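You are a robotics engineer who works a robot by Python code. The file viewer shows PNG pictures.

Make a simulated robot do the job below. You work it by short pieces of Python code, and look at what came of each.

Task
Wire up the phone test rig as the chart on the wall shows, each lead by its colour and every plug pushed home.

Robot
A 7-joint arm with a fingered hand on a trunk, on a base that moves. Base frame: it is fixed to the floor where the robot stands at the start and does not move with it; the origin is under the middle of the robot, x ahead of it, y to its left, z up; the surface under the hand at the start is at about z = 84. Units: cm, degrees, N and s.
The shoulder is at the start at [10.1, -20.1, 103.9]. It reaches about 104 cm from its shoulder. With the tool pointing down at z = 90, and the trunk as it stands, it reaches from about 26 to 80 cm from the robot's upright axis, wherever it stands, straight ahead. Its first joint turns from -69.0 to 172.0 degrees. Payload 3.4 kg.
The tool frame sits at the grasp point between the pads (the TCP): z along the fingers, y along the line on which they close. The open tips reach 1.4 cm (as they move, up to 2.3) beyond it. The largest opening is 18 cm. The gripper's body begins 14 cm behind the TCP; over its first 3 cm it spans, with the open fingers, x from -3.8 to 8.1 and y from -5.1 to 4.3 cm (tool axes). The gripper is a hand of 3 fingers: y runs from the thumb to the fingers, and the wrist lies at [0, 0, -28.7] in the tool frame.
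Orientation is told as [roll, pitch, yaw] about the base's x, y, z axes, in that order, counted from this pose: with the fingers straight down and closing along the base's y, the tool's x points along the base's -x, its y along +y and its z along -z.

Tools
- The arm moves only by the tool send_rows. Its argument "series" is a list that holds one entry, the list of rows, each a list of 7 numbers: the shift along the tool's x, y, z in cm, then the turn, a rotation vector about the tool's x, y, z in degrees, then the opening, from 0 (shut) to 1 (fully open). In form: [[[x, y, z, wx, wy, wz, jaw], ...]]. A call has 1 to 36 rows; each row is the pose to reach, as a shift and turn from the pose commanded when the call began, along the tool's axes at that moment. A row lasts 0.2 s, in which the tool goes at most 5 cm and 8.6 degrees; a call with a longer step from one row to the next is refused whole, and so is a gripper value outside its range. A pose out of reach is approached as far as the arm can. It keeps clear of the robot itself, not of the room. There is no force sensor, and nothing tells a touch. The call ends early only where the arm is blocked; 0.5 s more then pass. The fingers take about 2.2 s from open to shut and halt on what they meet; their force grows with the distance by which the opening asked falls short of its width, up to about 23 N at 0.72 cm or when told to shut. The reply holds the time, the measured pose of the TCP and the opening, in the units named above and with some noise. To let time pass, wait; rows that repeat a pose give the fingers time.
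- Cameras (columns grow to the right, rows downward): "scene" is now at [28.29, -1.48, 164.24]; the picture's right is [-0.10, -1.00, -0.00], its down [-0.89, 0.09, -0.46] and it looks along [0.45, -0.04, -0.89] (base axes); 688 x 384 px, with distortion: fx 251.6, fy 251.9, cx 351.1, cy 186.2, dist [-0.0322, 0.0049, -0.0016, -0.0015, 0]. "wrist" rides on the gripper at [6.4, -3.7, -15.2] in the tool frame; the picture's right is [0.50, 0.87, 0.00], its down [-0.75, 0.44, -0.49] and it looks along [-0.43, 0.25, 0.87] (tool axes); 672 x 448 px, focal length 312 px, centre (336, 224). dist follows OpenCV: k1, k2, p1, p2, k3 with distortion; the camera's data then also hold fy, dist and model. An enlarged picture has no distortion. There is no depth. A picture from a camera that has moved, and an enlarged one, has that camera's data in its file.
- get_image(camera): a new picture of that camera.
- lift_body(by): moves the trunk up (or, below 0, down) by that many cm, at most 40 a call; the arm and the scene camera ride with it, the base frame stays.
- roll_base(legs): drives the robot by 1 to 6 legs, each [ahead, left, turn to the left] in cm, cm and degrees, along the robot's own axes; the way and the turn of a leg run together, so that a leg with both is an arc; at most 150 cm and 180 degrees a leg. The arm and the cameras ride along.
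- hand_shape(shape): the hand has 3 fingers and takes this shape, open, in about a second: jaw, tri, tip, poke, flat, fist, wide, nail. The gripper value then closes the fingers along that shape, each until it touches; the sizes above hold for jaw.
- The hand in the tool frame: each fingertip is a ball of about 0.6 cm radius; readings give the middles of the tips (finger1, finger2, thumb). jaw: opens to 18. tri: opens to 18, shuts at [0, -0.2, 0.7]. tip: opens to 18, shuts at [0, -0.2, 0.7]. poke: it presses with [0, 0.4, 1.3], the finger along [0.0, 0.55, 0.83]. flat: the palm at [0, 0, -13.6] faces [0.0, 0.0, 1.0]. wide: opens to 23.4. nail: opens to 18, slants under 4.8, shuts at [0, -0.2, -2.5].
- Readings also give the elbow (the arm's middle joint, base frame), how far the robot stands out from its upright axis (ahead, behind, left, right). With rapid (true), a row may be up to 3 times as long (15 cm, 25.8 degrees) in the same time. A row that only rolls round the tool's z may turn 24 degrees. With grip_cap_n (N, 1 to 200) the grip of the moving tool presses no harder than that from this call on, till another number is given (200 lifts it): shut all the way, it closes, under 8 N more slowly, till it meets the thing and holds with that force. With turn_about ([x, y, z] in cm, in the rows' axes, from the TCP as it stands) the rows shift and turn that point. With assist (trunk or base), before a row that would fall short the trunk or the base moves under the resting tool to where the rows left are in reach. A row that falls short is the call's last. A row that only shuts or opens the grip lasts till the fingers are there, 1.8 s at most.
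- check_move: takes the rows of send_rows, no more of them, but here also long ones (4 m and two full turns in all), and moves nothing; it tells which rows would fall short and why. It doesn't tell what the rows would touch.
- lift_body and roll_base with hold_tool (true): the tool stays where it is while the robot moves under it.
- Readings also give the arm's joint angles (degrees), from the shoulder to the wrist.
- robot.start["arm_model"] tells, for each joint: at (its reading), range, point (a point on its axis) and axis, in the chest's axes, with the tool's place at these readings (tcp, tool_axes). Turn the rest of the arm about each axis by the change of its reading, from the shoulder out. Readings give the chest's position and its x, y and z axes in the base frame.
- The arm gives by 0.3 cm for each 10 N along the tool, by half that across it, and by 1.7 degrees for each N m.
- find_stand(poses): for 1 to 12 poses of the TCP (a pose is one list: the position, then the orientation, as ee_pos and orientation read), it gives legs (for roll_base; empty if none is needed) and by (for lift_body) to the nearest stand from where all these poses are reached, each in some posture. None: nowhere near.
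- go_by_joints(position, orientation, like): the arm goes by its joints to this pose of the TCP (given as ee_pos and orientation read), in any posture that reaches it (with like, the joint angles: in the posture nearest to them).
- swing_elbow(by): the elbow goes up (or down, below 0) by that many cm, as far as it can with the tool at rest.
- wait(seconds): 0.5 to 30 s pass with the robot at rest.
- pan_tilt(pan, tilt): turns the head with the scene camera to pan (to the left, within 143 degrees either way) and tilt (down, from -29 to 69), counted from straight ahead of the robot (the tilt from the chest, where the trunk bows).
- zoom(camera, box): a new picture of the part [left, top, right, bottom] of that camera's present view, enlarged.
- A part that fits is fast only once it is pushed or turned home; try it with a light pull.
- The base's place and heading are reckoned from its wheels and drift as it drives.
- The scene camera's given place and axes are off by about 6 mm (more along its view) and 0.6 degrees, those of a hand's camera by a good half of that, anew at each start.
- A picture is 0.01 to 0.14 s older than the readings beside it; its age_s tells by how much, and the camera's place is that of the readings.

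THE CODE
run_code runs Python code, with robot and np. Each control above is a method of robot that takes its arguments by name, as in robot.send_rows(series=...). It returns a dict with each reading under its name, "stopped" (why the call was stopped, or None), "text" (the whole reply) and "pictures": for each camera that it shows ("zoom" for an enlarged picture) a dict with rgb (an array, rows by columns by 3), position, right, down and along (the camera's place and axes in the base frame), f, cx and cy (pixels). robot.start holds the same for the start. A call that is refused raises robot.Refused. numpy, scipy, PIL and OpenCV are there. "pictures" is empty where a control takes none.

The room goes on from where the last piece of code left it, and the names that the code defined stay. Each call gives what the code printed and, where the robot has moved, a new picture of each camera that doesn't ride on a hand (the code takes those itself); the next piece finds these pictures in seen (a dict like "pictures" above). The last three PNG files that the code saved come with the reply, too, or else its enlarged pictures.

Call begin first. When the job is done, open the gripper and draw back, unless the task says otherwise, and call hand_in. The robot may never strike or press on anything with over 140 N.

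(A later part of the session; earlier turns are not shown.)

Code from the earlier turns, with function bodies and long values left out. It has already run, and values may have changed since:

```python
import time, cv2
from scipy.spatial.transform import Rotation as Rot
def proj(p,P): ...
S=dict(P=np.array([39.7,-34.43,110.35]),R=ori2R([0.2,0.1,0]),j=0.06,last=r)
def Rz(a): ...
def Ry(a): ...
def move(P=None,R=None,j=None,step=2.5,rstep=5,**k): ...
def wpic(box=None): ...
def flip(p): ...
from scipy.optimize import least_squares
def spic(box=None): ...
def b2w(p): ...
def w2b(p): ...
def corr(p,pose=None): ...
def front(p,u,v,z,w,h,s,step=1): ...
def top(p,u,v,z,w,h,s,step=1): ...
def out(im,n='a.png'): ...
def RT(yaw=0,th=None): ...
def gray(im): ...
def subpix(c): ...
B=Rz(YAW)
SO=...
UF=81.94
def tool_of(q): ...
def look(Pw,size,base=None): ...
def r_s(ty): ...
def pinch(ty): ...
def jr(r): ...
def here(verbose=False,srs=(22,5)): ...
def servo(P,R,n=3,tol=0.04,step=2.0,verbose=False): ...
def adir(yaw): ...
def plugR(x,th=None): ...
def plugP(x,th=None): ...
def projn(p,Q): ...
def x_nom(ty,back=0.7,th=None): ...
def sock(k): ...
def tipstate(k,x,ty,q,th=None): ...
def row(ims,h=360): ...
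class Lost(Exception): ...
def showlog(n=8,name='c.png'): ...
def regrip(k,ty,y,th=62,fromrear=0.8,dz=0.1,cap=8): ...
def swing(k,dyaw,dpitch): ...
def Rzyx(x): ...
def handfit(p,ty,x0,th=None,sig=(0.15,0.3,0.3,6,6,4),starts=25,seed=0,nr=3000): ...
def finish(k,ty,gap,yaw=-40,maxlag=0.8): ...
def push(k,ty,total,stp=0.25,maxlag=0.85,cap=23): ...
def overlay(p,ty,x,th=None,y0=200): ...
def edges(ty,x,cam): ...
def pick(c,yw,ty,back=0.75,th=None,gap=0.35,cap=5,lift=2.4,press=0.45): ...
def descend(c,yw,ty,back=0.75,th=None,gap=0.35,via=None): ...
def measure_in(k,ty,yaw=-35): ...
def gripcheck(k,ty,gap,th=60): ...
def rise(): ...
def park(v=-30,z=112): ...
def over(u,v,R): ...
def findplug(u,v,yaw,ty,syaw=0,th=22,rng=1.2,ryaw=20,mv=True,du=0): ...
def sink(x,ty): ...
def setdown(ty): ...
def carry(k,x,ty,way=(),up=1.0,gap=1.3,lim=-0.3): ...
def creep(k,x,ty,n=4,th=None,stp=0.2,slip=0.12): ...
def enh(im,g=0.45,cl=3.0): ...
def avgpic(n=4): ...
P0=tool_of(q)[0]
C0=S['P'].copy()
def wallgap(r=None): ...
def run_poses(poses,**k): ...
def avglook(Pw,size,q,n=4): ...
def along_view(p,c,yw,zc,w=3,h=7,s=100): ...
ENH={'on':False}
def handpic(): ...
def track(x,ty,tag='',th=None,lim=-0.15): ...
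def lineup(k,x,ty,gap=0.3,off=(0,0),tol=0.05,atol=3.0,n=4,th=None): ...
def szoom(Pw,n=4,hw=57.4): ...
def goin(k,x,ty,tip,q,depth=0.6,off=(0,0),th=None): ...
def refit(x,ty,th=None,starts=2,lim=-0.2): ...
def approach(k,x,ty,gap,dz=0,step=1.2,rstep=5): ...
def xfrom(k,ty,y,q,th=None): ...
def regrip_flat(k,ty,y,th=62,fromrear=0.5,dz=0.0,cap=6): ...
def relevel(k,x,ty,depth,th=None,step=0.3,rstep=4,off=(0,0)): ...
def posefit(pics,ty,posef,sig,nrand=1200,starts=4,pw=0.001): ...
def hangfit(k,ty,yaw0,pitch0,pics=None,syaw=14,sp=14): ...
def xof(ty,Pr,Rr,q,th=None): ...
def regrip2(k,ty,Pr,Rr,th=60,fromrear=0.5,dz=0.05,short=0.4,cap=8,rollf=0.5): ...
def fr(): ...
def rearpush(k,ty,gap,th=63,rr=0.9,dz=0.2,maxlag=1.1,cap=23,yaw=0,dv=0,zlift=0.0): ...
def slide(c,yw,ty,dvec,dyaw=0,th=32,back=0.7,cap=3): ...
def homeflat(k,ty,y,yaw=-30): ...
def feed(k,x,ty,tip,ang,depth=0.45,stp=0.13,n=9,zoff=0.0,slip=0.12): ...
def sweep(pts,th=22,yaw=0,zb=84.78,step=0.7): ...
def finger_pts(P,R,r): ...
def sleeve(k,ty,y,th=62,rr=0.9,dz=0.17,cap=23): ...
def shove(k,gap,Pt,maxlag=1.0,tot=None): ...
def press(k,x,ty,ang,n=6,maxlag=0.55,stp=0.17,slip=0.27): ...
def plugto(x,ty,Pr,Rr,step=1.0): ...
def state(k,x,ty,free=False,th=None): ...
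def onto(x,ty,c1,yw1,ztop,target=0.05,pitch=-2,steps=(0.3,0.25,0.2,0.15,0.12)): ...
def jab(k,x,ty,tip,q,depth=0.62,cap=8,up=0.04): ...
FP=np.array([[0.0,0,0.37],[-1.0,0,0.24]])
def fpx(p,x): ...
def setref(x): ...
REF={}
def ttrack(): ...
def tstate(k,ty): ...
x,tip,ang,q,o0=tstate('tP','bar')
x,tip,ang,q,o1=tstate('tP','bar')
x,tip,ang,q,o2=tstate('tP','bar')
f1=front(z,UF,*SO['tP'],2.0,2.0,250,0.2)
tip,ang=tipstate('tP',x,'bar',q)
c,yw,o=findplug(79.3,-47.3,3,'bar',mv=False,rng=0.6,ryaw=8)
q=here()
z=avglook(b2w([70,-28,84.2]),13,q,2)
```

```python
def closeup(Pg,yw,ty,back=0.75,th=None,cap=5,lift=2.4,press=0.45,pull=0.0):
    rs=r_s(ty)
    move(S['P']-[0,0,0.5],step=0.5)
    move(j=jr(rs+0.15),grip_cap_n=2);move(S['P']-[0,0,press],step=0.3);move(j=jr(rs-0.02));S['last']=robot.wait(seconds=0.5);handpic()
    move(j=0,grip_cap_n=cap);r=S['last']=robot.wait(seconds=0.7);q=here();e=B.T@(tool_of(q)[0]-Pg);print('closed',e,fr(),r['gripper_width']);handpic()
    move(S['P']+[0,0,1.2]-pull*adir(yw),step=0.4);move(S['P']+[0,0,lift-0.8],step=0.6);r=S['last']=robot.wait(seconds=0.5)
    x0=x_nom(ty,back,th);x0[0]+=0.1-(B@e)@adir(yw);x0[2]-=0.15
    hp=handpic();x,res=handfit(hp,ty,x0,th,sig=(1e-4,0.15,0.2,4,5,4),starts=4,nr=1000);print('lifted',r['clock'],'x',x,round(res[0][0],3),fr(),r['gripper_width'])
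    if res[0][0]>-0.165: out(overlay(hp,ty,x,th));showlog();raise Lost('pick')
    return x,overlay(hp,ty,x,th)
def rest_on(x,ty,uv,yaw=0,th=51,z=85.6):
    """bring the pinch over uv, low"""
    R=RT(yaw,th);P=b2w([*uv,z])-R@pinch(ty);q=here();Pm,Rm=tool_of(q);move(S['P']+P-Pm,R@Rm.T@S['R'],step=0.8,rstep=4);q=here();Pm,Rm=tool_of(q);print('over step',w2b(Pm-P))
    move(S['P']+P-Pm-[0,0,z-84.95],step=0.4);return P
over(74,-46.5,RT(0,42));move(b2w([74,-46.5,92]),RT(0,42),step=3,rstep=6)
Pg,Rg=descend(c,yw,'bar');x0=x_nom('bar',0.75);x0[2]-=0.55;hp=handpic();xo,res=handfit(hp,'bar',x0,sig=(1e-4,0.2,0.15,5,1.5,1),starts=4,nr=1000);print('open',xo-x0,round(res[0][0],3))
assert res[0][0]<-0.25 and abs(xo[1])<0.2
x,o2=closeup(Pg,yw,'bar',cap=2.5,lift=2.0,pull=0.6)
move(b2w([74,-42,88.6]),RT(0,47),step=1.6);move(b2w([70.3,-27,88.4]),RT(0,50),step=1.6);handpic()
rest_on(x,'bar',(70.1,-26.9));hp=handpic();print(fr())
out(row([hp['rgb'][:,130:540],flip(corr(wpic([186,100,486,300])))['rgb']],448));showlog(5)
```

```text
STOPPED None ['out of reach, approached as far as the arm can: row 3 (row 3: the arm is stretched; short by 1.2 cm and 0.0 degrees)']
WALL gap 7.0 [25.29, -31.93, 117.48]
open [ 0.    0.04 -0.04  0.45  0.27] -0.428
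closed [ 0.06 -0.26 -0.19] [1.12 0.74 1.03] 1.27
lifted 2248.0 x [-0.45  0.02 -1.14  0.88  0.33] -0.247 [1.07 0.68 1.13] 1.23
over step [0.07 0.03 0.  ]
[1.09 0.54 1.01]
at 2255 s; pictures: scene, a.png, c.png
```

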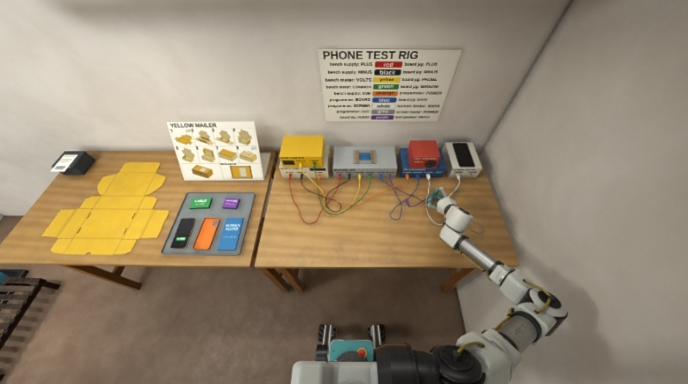

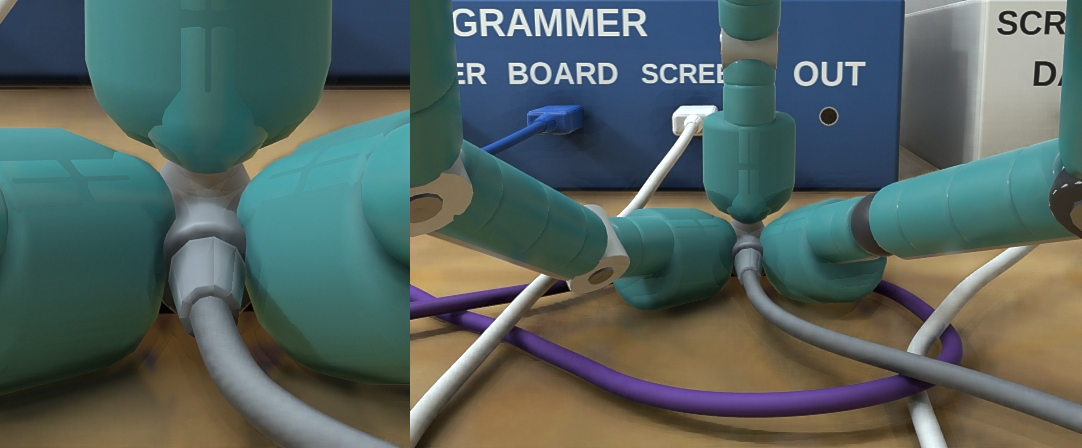

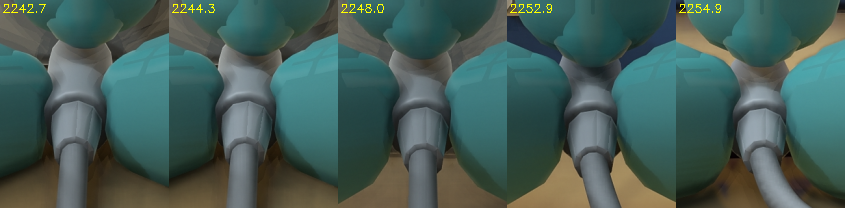

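```python
def repinch(x,ty,cap=2.5):
    move(S['P']-[0,0,0.15]);move(j=jr(r_s(ty)+0.12));S['last']=robot.wait(seconds=0.5)
    move(S['P']-[0,0,0.25],step=0.3);hp=handpic();x0=x.copy();x0[2]=x_nom(ty)[2];x0[4]=5;x1,res=handfit(hp,ty,x0,sig=(1e-4,0.15,0.2,6,8,4),starts=4,nr=1200);q=here();Pt,Rt=tool_of(q)
    print('loose',x1,round(res[0][0],2),'sink',round(sink(x1,ty),2),'pinch',w2b(Pt+Rt@pinch(ty)),'abs pitch',tipstate('pO',x1,ty,q)[1]);o1=overlay(hp,ty,x1)
    move(S['P']-[0,0,0.25],step=0.3);move(j=jr(r_s(ty)-0.02));move(j=0,grip_cap_n=cap);S['last']=robot.wait(seconds=0.7);hp=handpic();x2,res=handfit(hp,ty,x1,sig=(1e-4,0.15,0.2,5,6,4),starts=4,nr=900);q=here();Pt,Rt=tool_of(q)
    print('closed',x2,round(res[0][0],2),'sink',round(sink(x2,ty),2),'pinch',w2b(Pt+Rt@pinch(ty)),fr())
    return x2,[o1,overlay(hp,ty,x2)]
x,ims=repinch(x,'bar');out(row(ims,600))
```

```text
loose [-0.45 -0.04 -0.79  2.73 14.34] -0.16 sink 0.3 pinch [ 70.04 -26.99  84.71] abs pitch [ 2.72 20.18 -0.17]
closed [-0.45  0.05 -0.51 -1.86 10.83] -0.16 sink 0.54 pinch [ 70.02 -27.05  84.47] [1.06 0.69 1.01]
at 2261 s; pictures: scene, a.png
```

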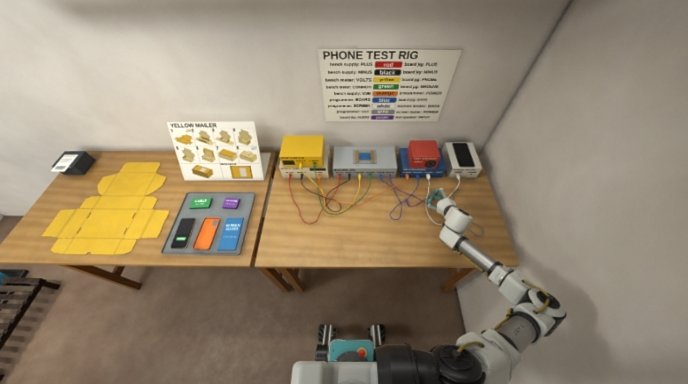

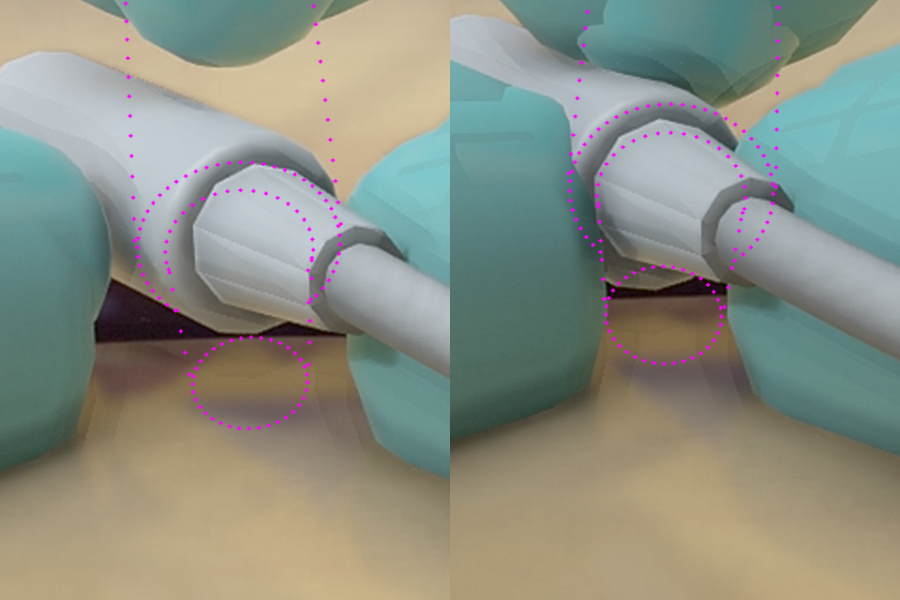

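```python
move(S['P']+[0,0,0.35]);move(S['P']-1.0*adir(25),step=0.4);move(j=jr(r_s('bar')+0.4));S['last']=robot.wait(seconds=0.5);handpic();move(S['P']+[0,0,3],step=1.0)
move(b2w([70,-27,90.5]),RT(25,48),j=jr(2.0),step=1.5,rstep=6);S['last']=robot.wait(seconds=0.5);q=here();pa=flip(avglook(b2w([71,-26.5,84.7]),7,q,2))
move(b2w([71,-26,94]),RT(-10,22),step=2,rstep=7);S['last']=robot.wait(seconds=0.5);q=here();zb=avglook(b2w([71,-26.5,84.7]),7,q,2);pb=flip(zb)
out(row([pa['rgb'],enh(top(zb,70.5,-27,84.5,9,8,60,1),.7,1.5)],480));showlog(3)
```

```text
at 2270 s; pictures: scene, a.png, c.png
```

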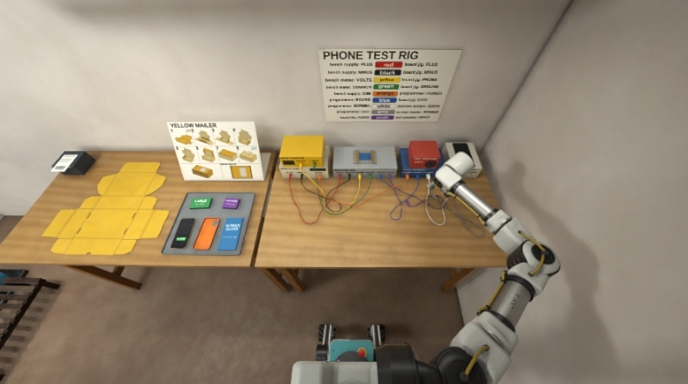

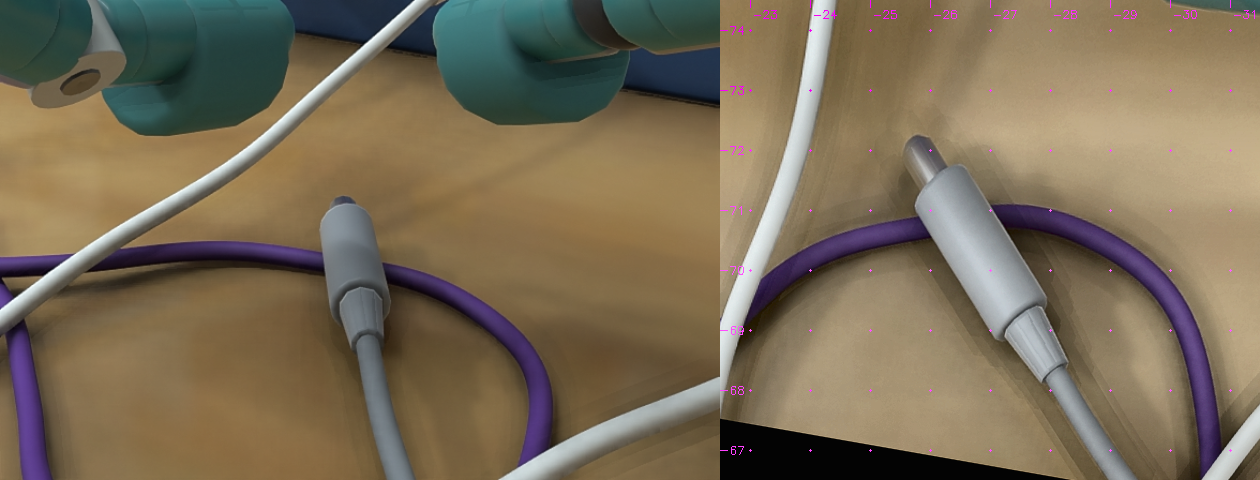

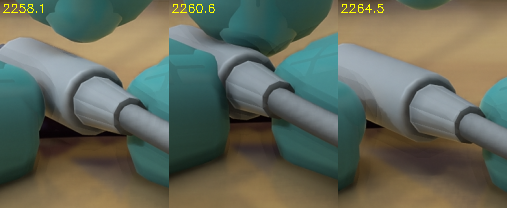

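```python
def freefit(pics,ty,P0,yaw0,pitch0,sig=(0.5,0.5,0.3,10,10)):
    def pf(y):
        R=B@Rz(yaw0+y[3])@Ry(-pitch0-y[4]);return b2w(np.array(P0)+y[:3])-R@[1.3,0,0],R
    y,f_,os_=posefit(pics,ty,pf,sig,nrand=2500);print('centre',np.array(P0)+y[:3],'yaw,pitch',y[3:]+[yaw0,pitch0],round(f_,2));return pf(y),os_
(Pr,Rr),os_=freefit([pa,pb],'bar',(70.1,-26.9,84.7),31,8)
e=Rot.from_matrix(B.T@Rr).as_euler('ZYX',degrees=True);pp=Pr+Rr@[0.55,0,0];print('axis at pinch',w2b(pp))
hy=e[0]-5;R=RT(hy,52);Pg=np.r_[pp[:2],84.67]-R@pinch('bar')
move(Pg+[0,0,5],R,j=jr(r_s('bar')+0.25),step=2,rstep=7);move(Pg+[0,0,1.8],step=1.5);servo(Pg+[0,0,1.8],R,n=1);move(S['P']-[0,0,1.3],step=0.7);q=servo(Pg+[0,0,0.5],R,n=1)
x0=xof('bar',Pr,Rr,q);hp=handpic();xo,res=handfit(hp,'bar',x0,sig=(1e-4,0.15,0.15,4,4),starts=4,nr=1000);print('open',xo,xo-x0,round(res[0][0],2),wallgap())
out(row(os_+[overlay(hp,'bar',xo)],448))
```

```text
centre [ 70.17 -26.76  84.83] yaw,pitch [29.57 -6.94] -0.42
axis at pinch [ 69.52 -27.13  84.92]
open [ -0.49  -0.01  -0.96   3.79 -13.94] [ 0.    0.06  0.05 -1.26 -0.44] -0.3 14.39717290082703
at 2278 s; pictures: scene, a.png
```

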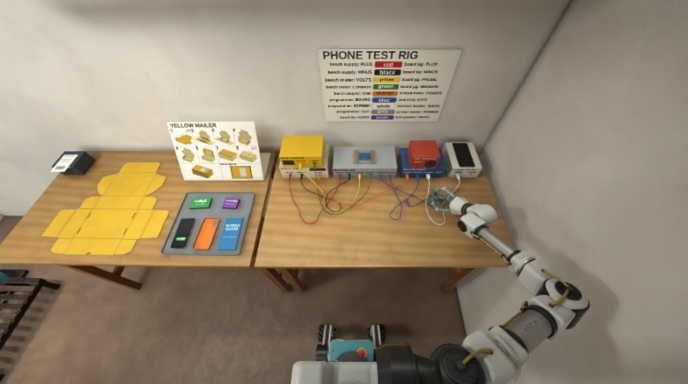

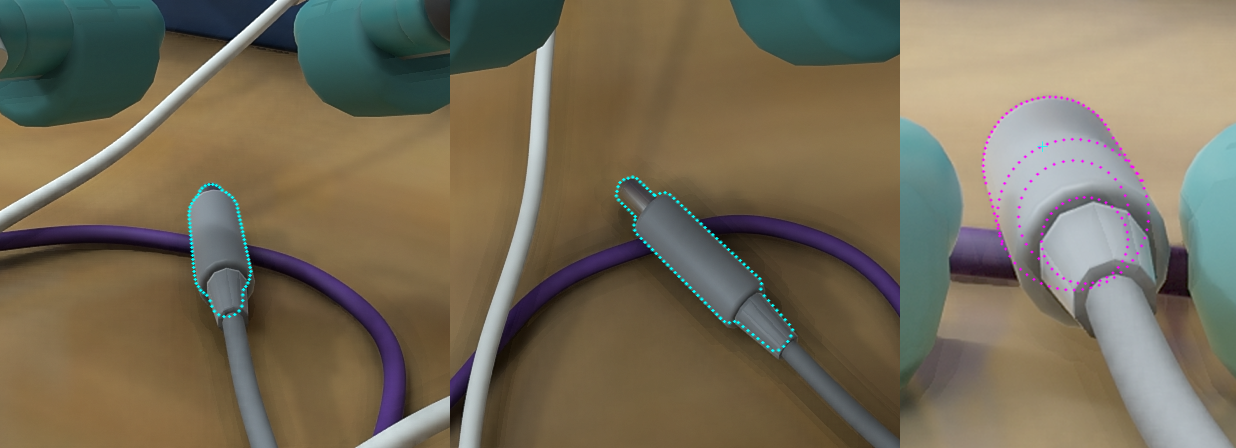

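```python
x0=np.array([-0.49,-0.07,-1.24,5.5,-7.5]);hp=avgpic(2);xo,res=handfit(hp,'bar',x0,sig=(1e-4,0.1,0.12,3,3),starts=4,nr=1000);q=here();Pt,Rt=tool_of(q)
print('open',xo,round(res[0][0],2),'rear',w2b(Pt+Rt@plugP(xo)),tipstate('pO',xo,'bar',q)[1]);o1=overlay(hp,'bar',xo)
move(S['P']-[0,0,0.55],step=0.5);move(j=jr(r_s('bar')+0.1),grip_cap_n=2);move(S['P']-[0,0,0.3],step=0.3);move(j=jr(r_s('bar')-0.02));S['last']=robot.wait(seconds=0.5)
move(j=0,grip_cap_n=2.5);S['last']=robot.wait(seconds=0.7);q=here();Pt,Rt=tool_of(q);print('pinch',w2b(Pt+Rt@pinch('bar')),fr())
x0=xo.copy();x0[1]=0.03;x0[2]+=0.5;x0[3]=2;hp=handpic();x,res=handfit(hp,'bar',x0,sig=(1e-4,0.12,0.2,4,5),starts=4,nr=1200);print(x,res[0][0],sink(x,'bar'))
out(row([o1,overlay(hp,'bar',x)],600))
```

```text
open [-0.49 -0.15 -1.26  7.01 -7.32] -0.45 rear [ 69.11 -27.45  84.74] [31.6  -0.78 -0.97]
pinch [ 69.48 -27.32  84.55] [1.19 0.92 0.8 ]
[-0.49  0.08 -0.65  2.63 -8.61] -0.28947377235651356 0.19869053499169054
at 2283 s; pictures: scene, a.png
```

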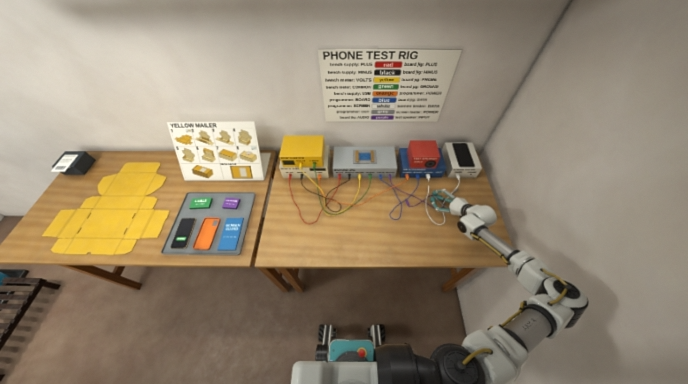

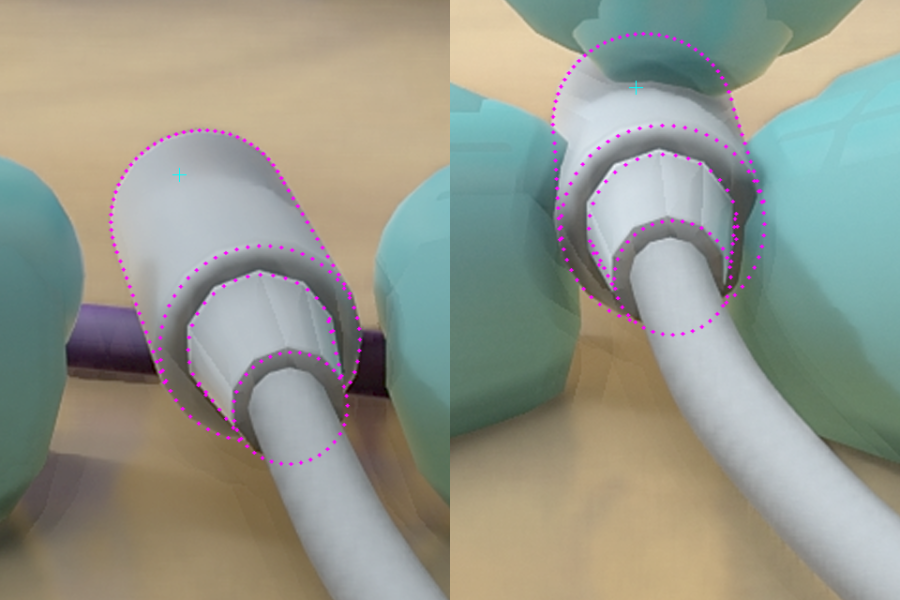

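```python
def fit2(x,ty,sig=(1e-4,0.12,0.15,4,5,3),nr=700):
    hp=handpic();x2,res=handfit(hp,ty,x,sig=sig,starts=3,nr=nr);print(S['last']['clock'],x2,round(res[0][0],2),'sink',round(sink(x2,ty),2),fr());return x2,overlay(hp,ty,x2,y0=150)
move(S['P']+[0,0,1.2],step=0.4);move(S['P']+[0,0,1.6],step=0.8);x[0]+=0.08;x[2]-=0.1;x,o0=fit2(x,'bar')
move(b2w([73,-38,89.2]),RT(10,55),step=1.5,rstep=5);move(b2w([76.5,-46.9,88.2]),RT(0,55),step=1.4);x,o1=fit2(x,'bar');print(S['ok'],wallgap())
out(row([o0,o1],600))
```

```text
2285.1 [ -0.41   0.05  -0.65   3.52 -11.64] -0.25 sink 0.17 [1.14 0.79 1.03]
2290.2 [ -0.41   0.06  -0.64   4.27 -15.61] -0.25 sink 0.14 [1.17 0.79 1.03]
True 9.398228599493592
at 2290 s; pictures: scene, a.png
```

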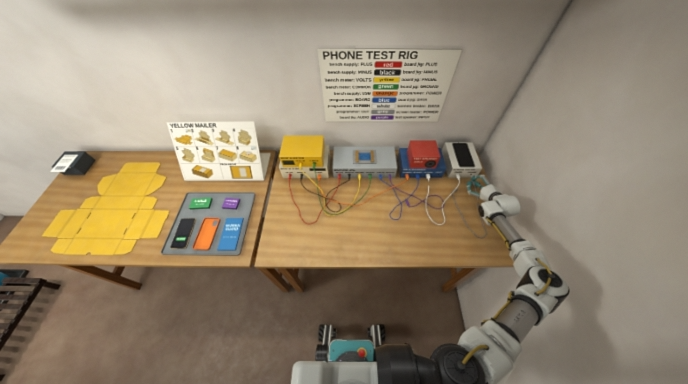

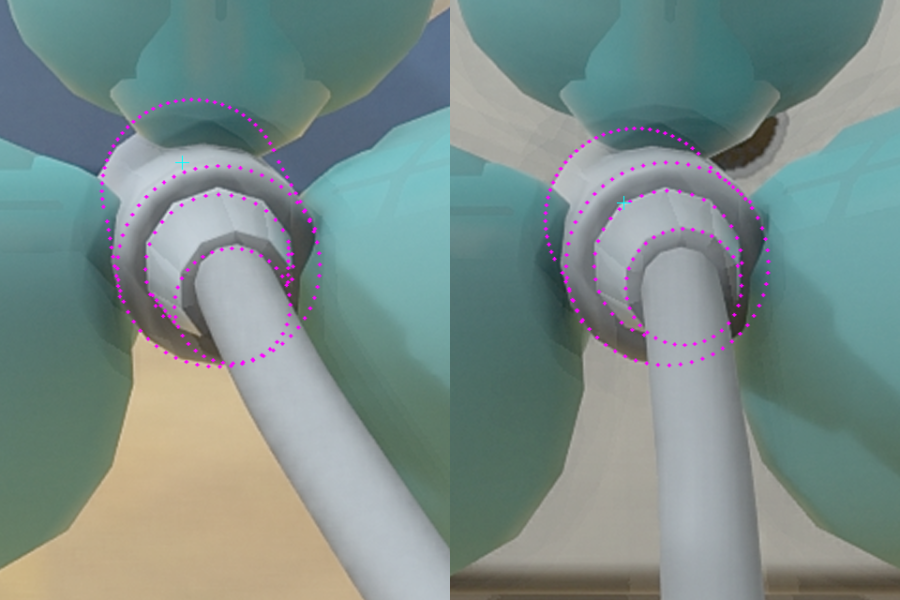

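```python
approach('tP',x,'bar',0.6,step=0.8,rstep=3);x,tip,ang,o0=state('tP',x,'bar');print(wallgap())
for g_ in (0.3,0.15):
    move(S['P']+b2w([-g_-tip[0],*(-tip[1:]*0.85)]),step=0.4);x,tip,ang,o1=state('tP',x,'bar')
ims=[o0,o1]
for i in range(3):
    ok=np.abs(tip[1:]).max()<0.06
    move(S['P']+b2w([0.15 if ok else 0.04,*np.clip(-tip[1:]*0.7,-.1,.1)]));x,tip,ang,o1=state('tP',x,'bar');ims.append(o1)
    if tip[0]>0.1: break
out(row(ims[-4:],500))
```

```text
2291.6 tip [-0.51  0.    0.07] ang [-0.25  1.44 -0.1 ] x [ -0.41   0.06  -0.64   3.8  -15.45] -0.26 cmd-true [0.08 0.02 0.18] [1.17 0.79 1.03]
9.498228599493586
2293.1 tip [-0.39 -0.03  0.15] ang [-0.29  2.28 -0.12] x [ -0.41   0.06  -0.64   3.98 -13.92] -0.25 cmd-true [0.16 0.05 0.08] [1.17 0.79 1.03]
2295.2 tip [ 0.01 -0.05  0.05] ang [ 0.29  4.05 -0.23] x [ -0.41   0.03  -0.66   4.31 -13.03] -0.24 cmd-true [0.01 0.1  0.14] [1.17 0.79 1.03]
2296.8 tip [0.06 0.02 0.08] ang [ 0.47  4.73 -0.35] x [ -0.41   0.03  -0.66   4.65 -11.48] -0.26 cmd-true [0.09 0.08 0.12] [1.09 0.79 1.03]
2298.3 tip [0.09 0.02 0.08] ang [ 0.32  4.89 -0.31] x [ -0.41   0.05  -0.65   4.54 -11.43] -0.27 cmd-true [0.1  0.08 0.09] [1.09 0.79 1.03]
2299.2 tip [0.22 0.04 0.08] ang [ 1.65  5.97 -0.62] x [ -0.41   0.04  -0.66   5.75 -11.02] -0.27 cmd-true [0.02 0.12 0.09] [1.09 0.79 1.03]
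at 2299 s; pictures: scene, a.png
```

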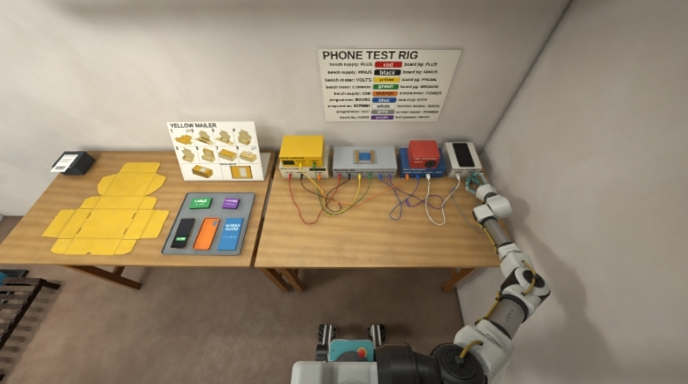

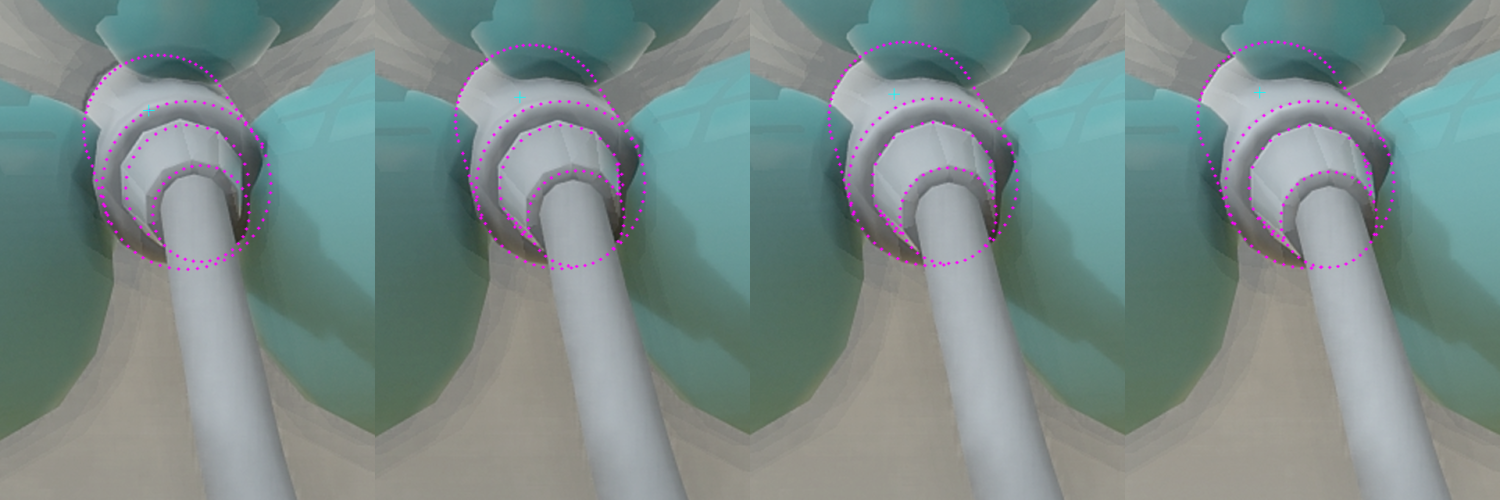

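```python
move(S['P']+b2w([0.03,0.07,0.29]));x[4]-=4.5;x[3]-=1.2;x,tip,ang,o0=state('tP',x,'bar')
move(S['P']+b2w([0.1,0,0.03]),grip_cap_n=9);S['last']=robot.wait(seconds=0.5);x,tip,ang,o1=state('tP',x,'bar');ims=[o0,o1]
e0=w2b(S['P']-tool_of(here())[0])[0]
for i in range(4):
    move(S['P']+b2w([0.18,np.clip(np.radians(ang[0])*1.5,-.06,.06),np.clip(np.radians(ang[1])*1.8,-.04,.1)]));x,tip,ang,o1=state('tP',x,'bar');ims.append(o1)
    if w2b(S['P']-tool_of(here())[0])[0]-e0>0.4 or tip[0]>0.75: break
out(row(ims[:1]+ims[-3:],500))
```

```text
2300.2 tip [0.26 0.02 0.08] ang [ 1.26  1.17 -0.55] x [ -0.41   0.04  -0.59   5.36 -15.71] -0.26 cmd-true [0.   0.18 0.14] [1.09 0.79 1.03]
2302.2 tip [0.33 0.03 0.07] ang [ 0.02 -0.41 -0.15] x [ -0.41   0.08  -0.6    4.01 -17.44] -0.21 cmd-true [0.03 0.14 0.08] [1.09 0.51 0.88]
2303.2 tip [ 0.49 -0.08 -0.04] ang [-1.5  -2.2   0.24] x [ -0.41   0.06  -0.64   2.39 -19.21] -0.22 cmd-true [0.06 0.14 0.03] [1.17 0.62 0.84]
2303.9 tip [ 0.65 -0.21 -0.13] ang [-0.72 -1.36  0.08] x [ -0.41   0.01  -0.7    3.17 -18.39] -0.25 cmd-true [0.11 0.22 0.06] [1.17 0.62 0.85]
2305.5 tip [ 0.7  -0.26 -0.13] ang [-0.24 -1.46 -0.15] x [ -0.41  -0.02  -0.7    3.71 -18.48] -0.25 cmd-true [0.23 0.25 0.03] [1.17 0.62 0.85]
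2306.5 tip [ 0.82 -0.36 -0.15] ang [-1.62 -1.64  0.25] x [ -0.41  -0.01  -0.7    2.31 -18.7 ] -0.23 cmd-true [ 0.29  0.27 -0.01] [1.16 0.62 0.85]
at 2307 s; pictures: scene, a.png
```

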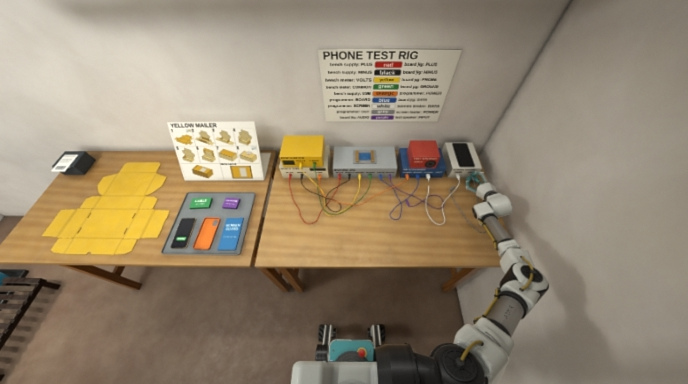

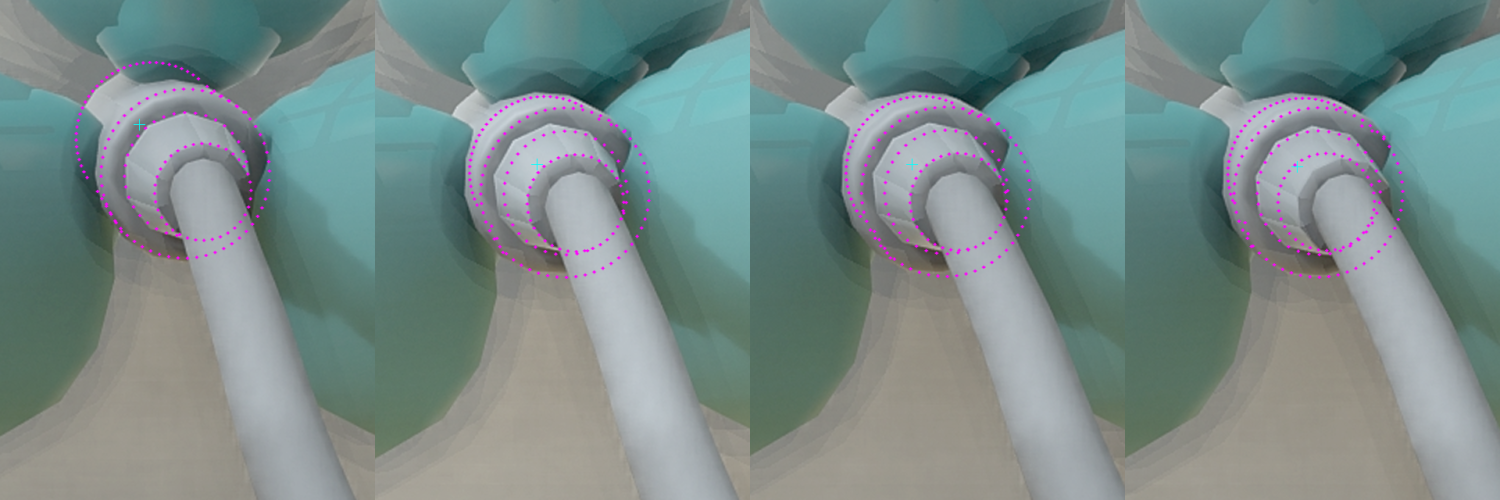

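```python
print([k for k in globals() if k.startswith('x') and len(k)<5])
hp=handpic()
w=robot.get_image(camera='wrist')['pictures']['wrist']
from PIL import Image
Image.fromarray(w['rgb']).save('a.png')
Image.fromarray(hp['rgb']).save('b.png')
```

```text
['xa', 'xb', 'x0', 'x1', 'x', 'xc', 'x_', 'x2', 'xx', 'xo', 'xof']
at 2307 s; pictures: a.png, b.png
```

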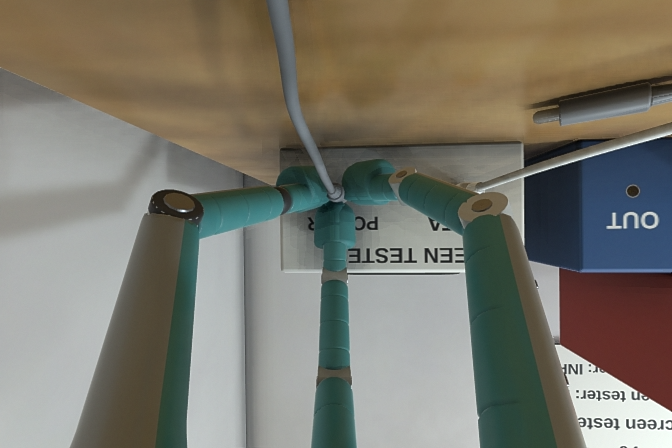

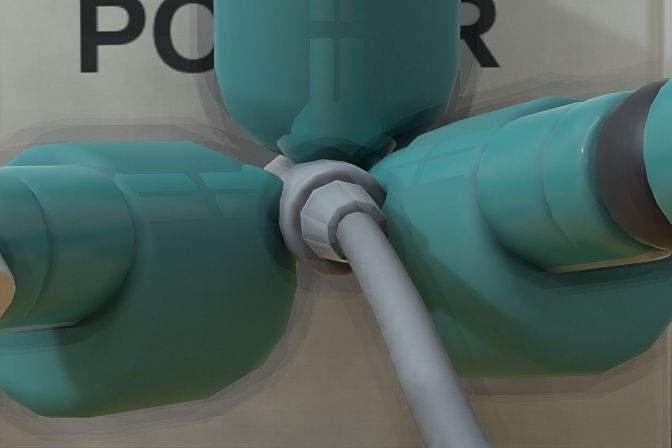

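```python
print(x)
q0=here();P0=tool_of(q0)[0];print(w2b(P0+tool_of(q0)[1]@pinch('bar')-sock('tP')), w2b(S['P']-P0))
move(S['P']+b2w([0,0.2,0]),step=0.2)
x,tip,ang,o=state('tP',x,'bar')
q=here();P=tool_of(q)[0];print(w2b(P+tool_of(q)[1]@pinch('bar')-sock('tP')), w2b(S['P']-P))
out(row([o,handpic()['rgb']],448))
```

```text
[ -0.41  -0.01  -0.7    2.31 -18.7 ]
[-2.21 -0.29 -0.14] [ 0.29  0.27 -0.01]
2307.7 tip [ 0.83 -0.34 -0.15] ang [-1.58 -1.73  0.22] x [ -0.41  -0.02  -0.69   2.4  -18.78] -0.22 cmd-true [ 0.27  0.44 -0.01] [1.16 0.62 0.85]
[-2.2  -0.25 -0.14] [ 0.27  0.44 -0.01]
at 2308 s; pictures: scene, a.png
```

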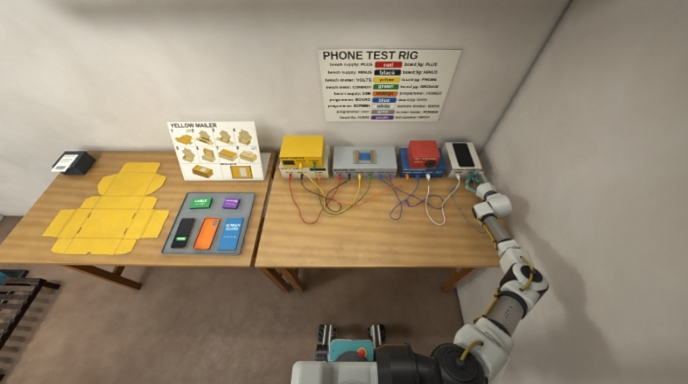

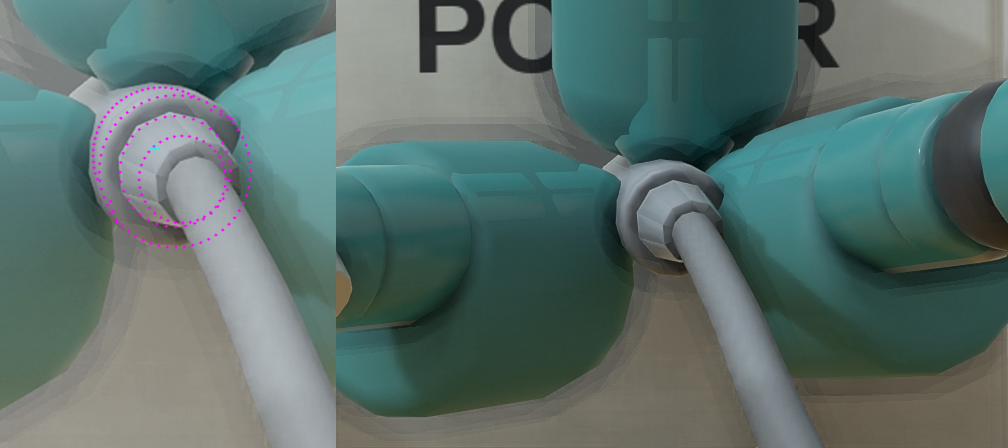

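```python
r=S['last'];print(r['text'][:900]);print(w2b(S['P']-np.array(r['ee_pos'])),SO['tD'],SO['tP'])
p=spic();c=proj(p,sock('tP'));z=spic([c[0]-40,c[1]-25,c[0]+40,c[1]+25]);out(z['rgb'],'b.png')
w=flip(look(sock('tP')-b2w([2,0,0]),9,here()));out(w['rgb'],'a.png')
```

```text
clock: 2307.7
ee_pos: [73.89, -55.31, 87.96]
orientation: [42.6, -48.4, -60.4]
gripper_width: 0.71
shape: tip
fingertips: [[1.03, 0.53, 0.66], [-0.56, 0.27, 0.58], [-0.03, -0.85, 0.7]]
joint angles: [59.0, 53.9, -78.7, 53.7, 62.5, -6.4, -37.0]
elbow: [17.0, -37.49, 114.67]
joints allow a turn about the tool's z of: [310.0, -220.0]
trunk travel left (down, up): [-37.9, 16.3]
robot x, y, heading: [-1.63, 14.45, -6.3]
stands out: [84.5, 29.0, 26.9, 66.9]
chest position: [-1.03, 13.82, 127.47]
chest axes: [[0.9937, -0.1091, -0.0237], [0.1093, 0.994, 0.0055], [0.0229, -0.0081, 0.9997]]
head pan, tilt: [-0.1, 55.0]
[ 0.37  0.15 -0.2 ] (np.float64(-40.23083218352555), np.float64(87.03156566957946)) (np.float64(-47.23925435737948), np.float64(87.02481963895006))
at 2308 s; pictures: b.png, a.png
```

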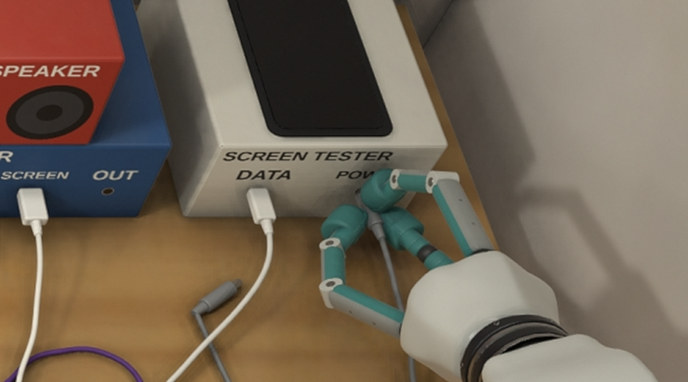

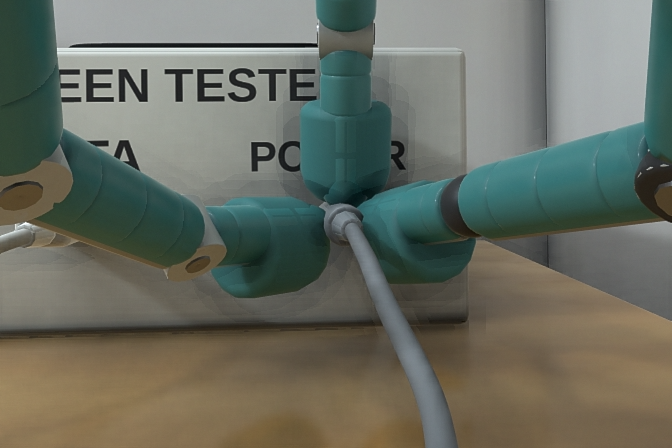

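```python
def pin_rel(k,ty):
    q=here();P,R=tool_of(q);return w2b(P+R@pinch(ty)-sock(k)),w2b(S['P']-P)
move(S['P']+b2w([0,0.15,0.05]),step=0.2);S['last']=robot.wait(seconds=0.5)
print(pin_rel('tP','bar'),fr())
x,tip,ang,o=state('tP',x,'bar')
out(row([o,handpic()['rgb']],448))
```

```text
(array([-2.17, -0.1 , -0.12]), array([0.24, 0.44, 0.01])) [1.16 0.56 0.85]
2308.9 tip [ 0.87 -0.14 -0.11] ang [-0.6  -1.43 -0.14] x [ -0.41  -0.03  -0.7    3.49 -18.45] -0.25 cmd-true [0.24 0.44 0.01] [1.16 0.56 0.85]
at 2309 s; pictures: scene, a.png
```

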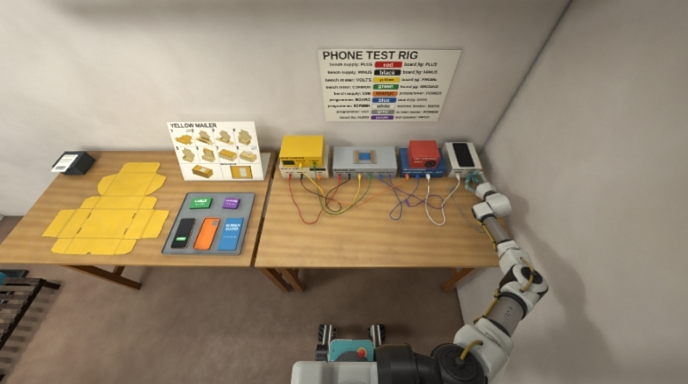

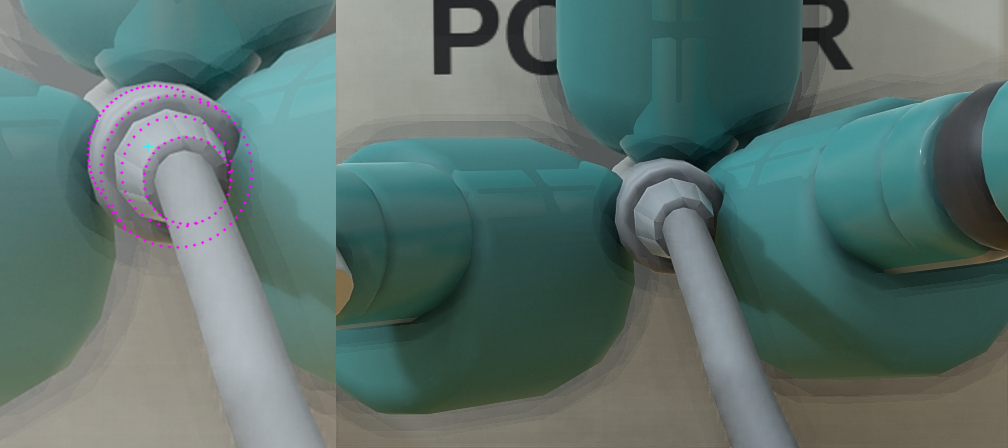

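```python
move(S['P']+b2w([0,0.06,0.04]),step=0.2)
d_,lag=push('tP','bar',0.3,stp=0.2,maxlag=0.85,cap=16)
print(pin_rel('tP','bar'),fr());showlog(8)
```

```text
push adv,lag [(0.1, 0.1), (0.31, 0.09), (0.55, 0.05), (0.64, 0.16), (0.66, 0.34), (0.72, 0.48), (0.77, 0.63)] side [-0.21 -0.01] [[-0.34, 0.44, 0.55], [-0.37, -0.56, 0.48], [0.0, -1.04, 0.64]]
(array([-1.15, -0.01,  0.09]), array([ 0.6 ,  0.41, -0.16])) [0.56 0.67 1.04]
at 2316 s; pictures: scene, c.png
```

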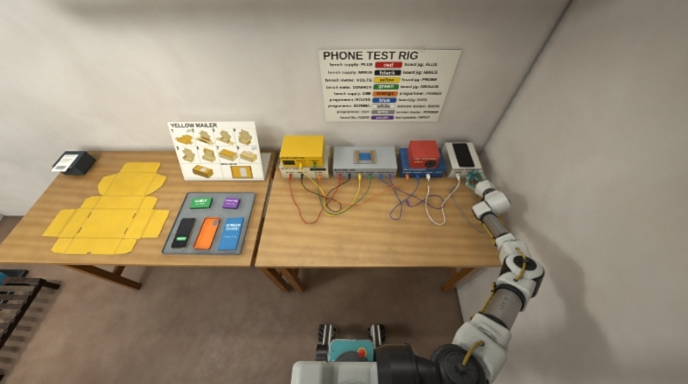

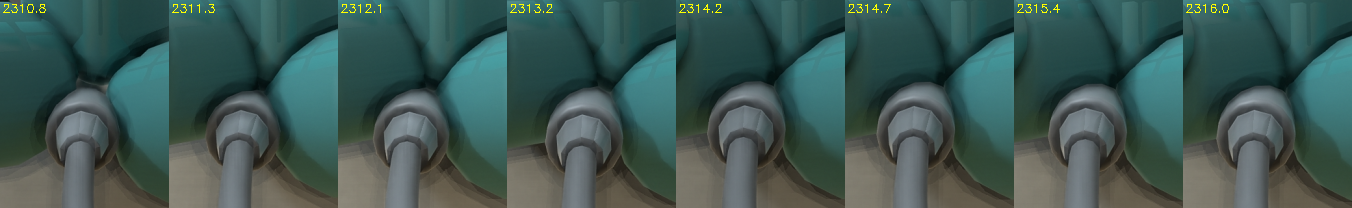

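```python
move(S['P']-b2w([0.5,0,0]),step=0.4);move(j=jr(r_s('bar')+0.4),grip_cap_n=5);handpic()
move(S['P']+b2w([-0.3,0,1.5]),step=0.5);handpic();move(S['P']+b2w([-1,0,3]),step=1.2);handpic()
y,os_=measure_in('tP','bar',yaw=-25);out(row(os_,440));showlog(4)
```

```text
in socket: gap,yaw,pitch [ 0.38 -3.89  3.15] -0.354
at 2327 s; pictures: scene, a.png, c.png
```

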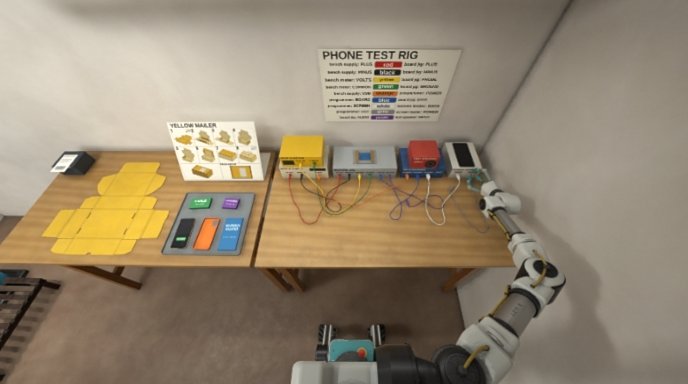

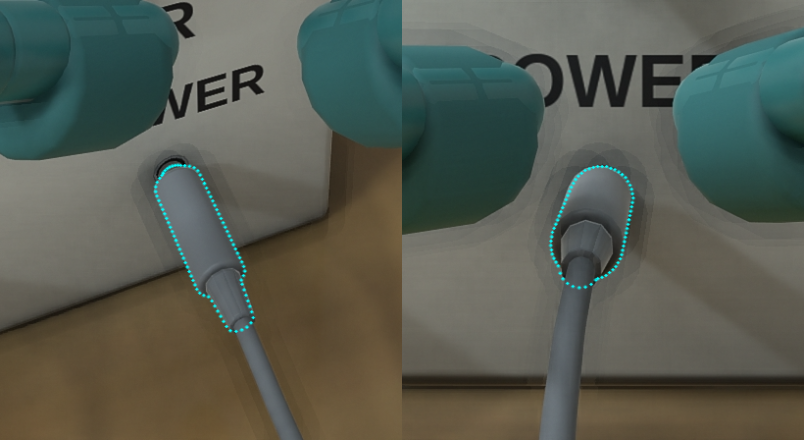

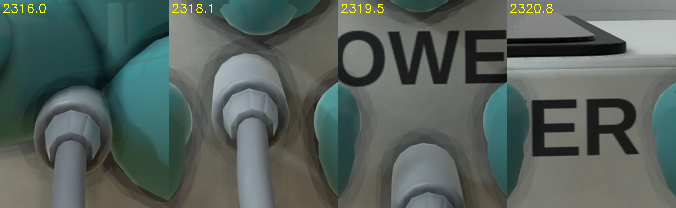

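```python
P_,R_,q=regrip('tP','bar',y,th=62,fromrear=0.65,dz=0.2,cap=8)
swing('tP',y[1],y[2]*0.7);print(pin_rel('tP','bar'),fr());showlog(5)
```

```text
regrip [-0.01  0.    0.06] [[0.84, 0.46, 0.75], [-0.78, 0.42, 0.69], [-0.03, -1.02, 0.6]] 0.9
(array([-2.71, -0.05, -0.4 ]), array([0.03, 0.13, 0.11])) [1.1  0.77 0.97]
at 2337 s; pictures: scene, c.png
```

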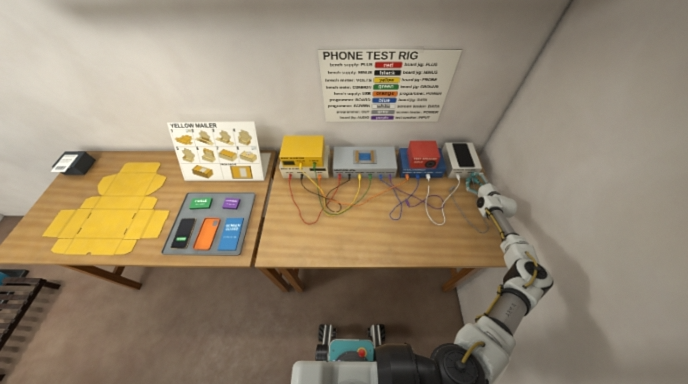

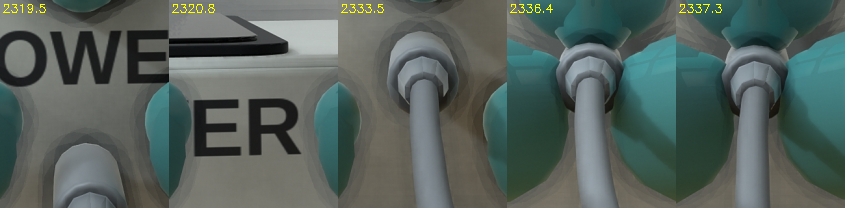

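```python
move(S['P']+b2w([0.1,0,0.1]))
g,im=finish('tP','bar',0.3,yaw=-25,maxlag=0.85);out(im);showlog(10)
```

```text
push adv,lag [(0.04, 0.21), (0.1, 0.4), (0.2, 0.55), (0.52, 0.48), (1.13, 0.12)] side [ 0.05 -0.18] [[0.16, 0.73, 0.73], [-0.78, 0.23, 0.71], [-0.04, -1.04, 0.71]]
tP gap -0.03 0.16
at 2351 s; pictures: scene, a.png, c.png
```

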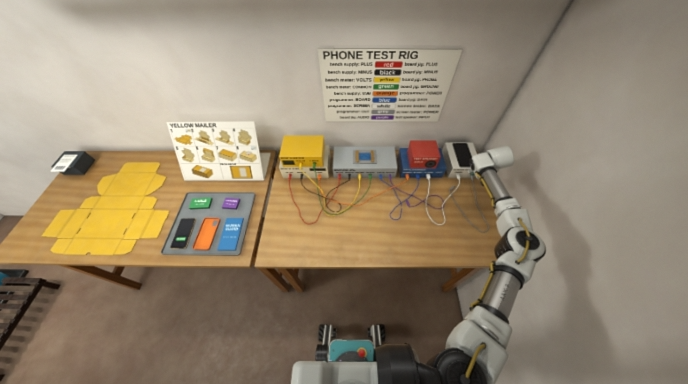

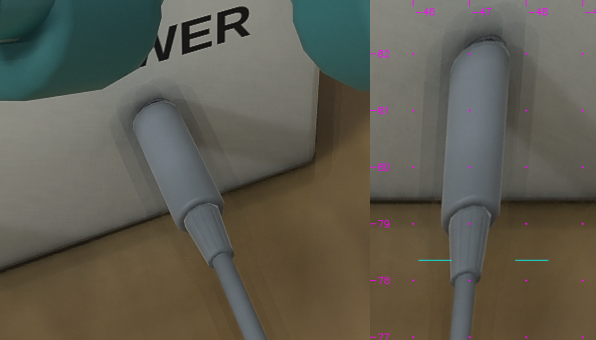

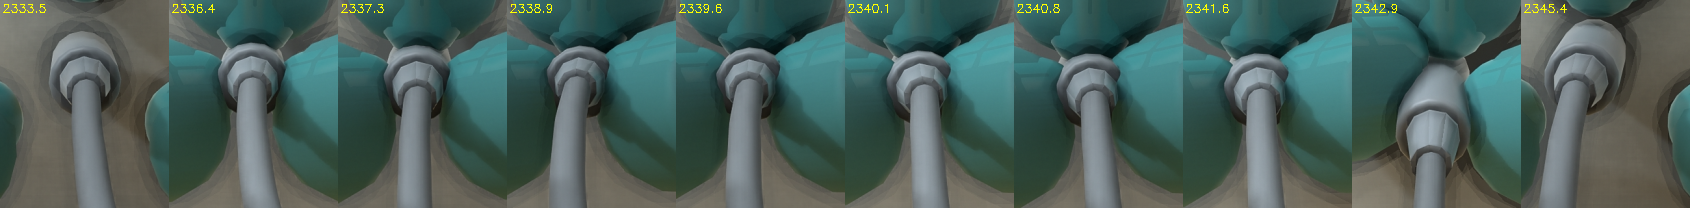

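```python
y,os_=measure_in('tP','bar',yaw=-25);out(row(os_,440))
```

```text
in socket: gap,yaw,pitch [ 0.13 -3.79  3.64] -0.344
at 2356 s; pictures: scene, a.png
```

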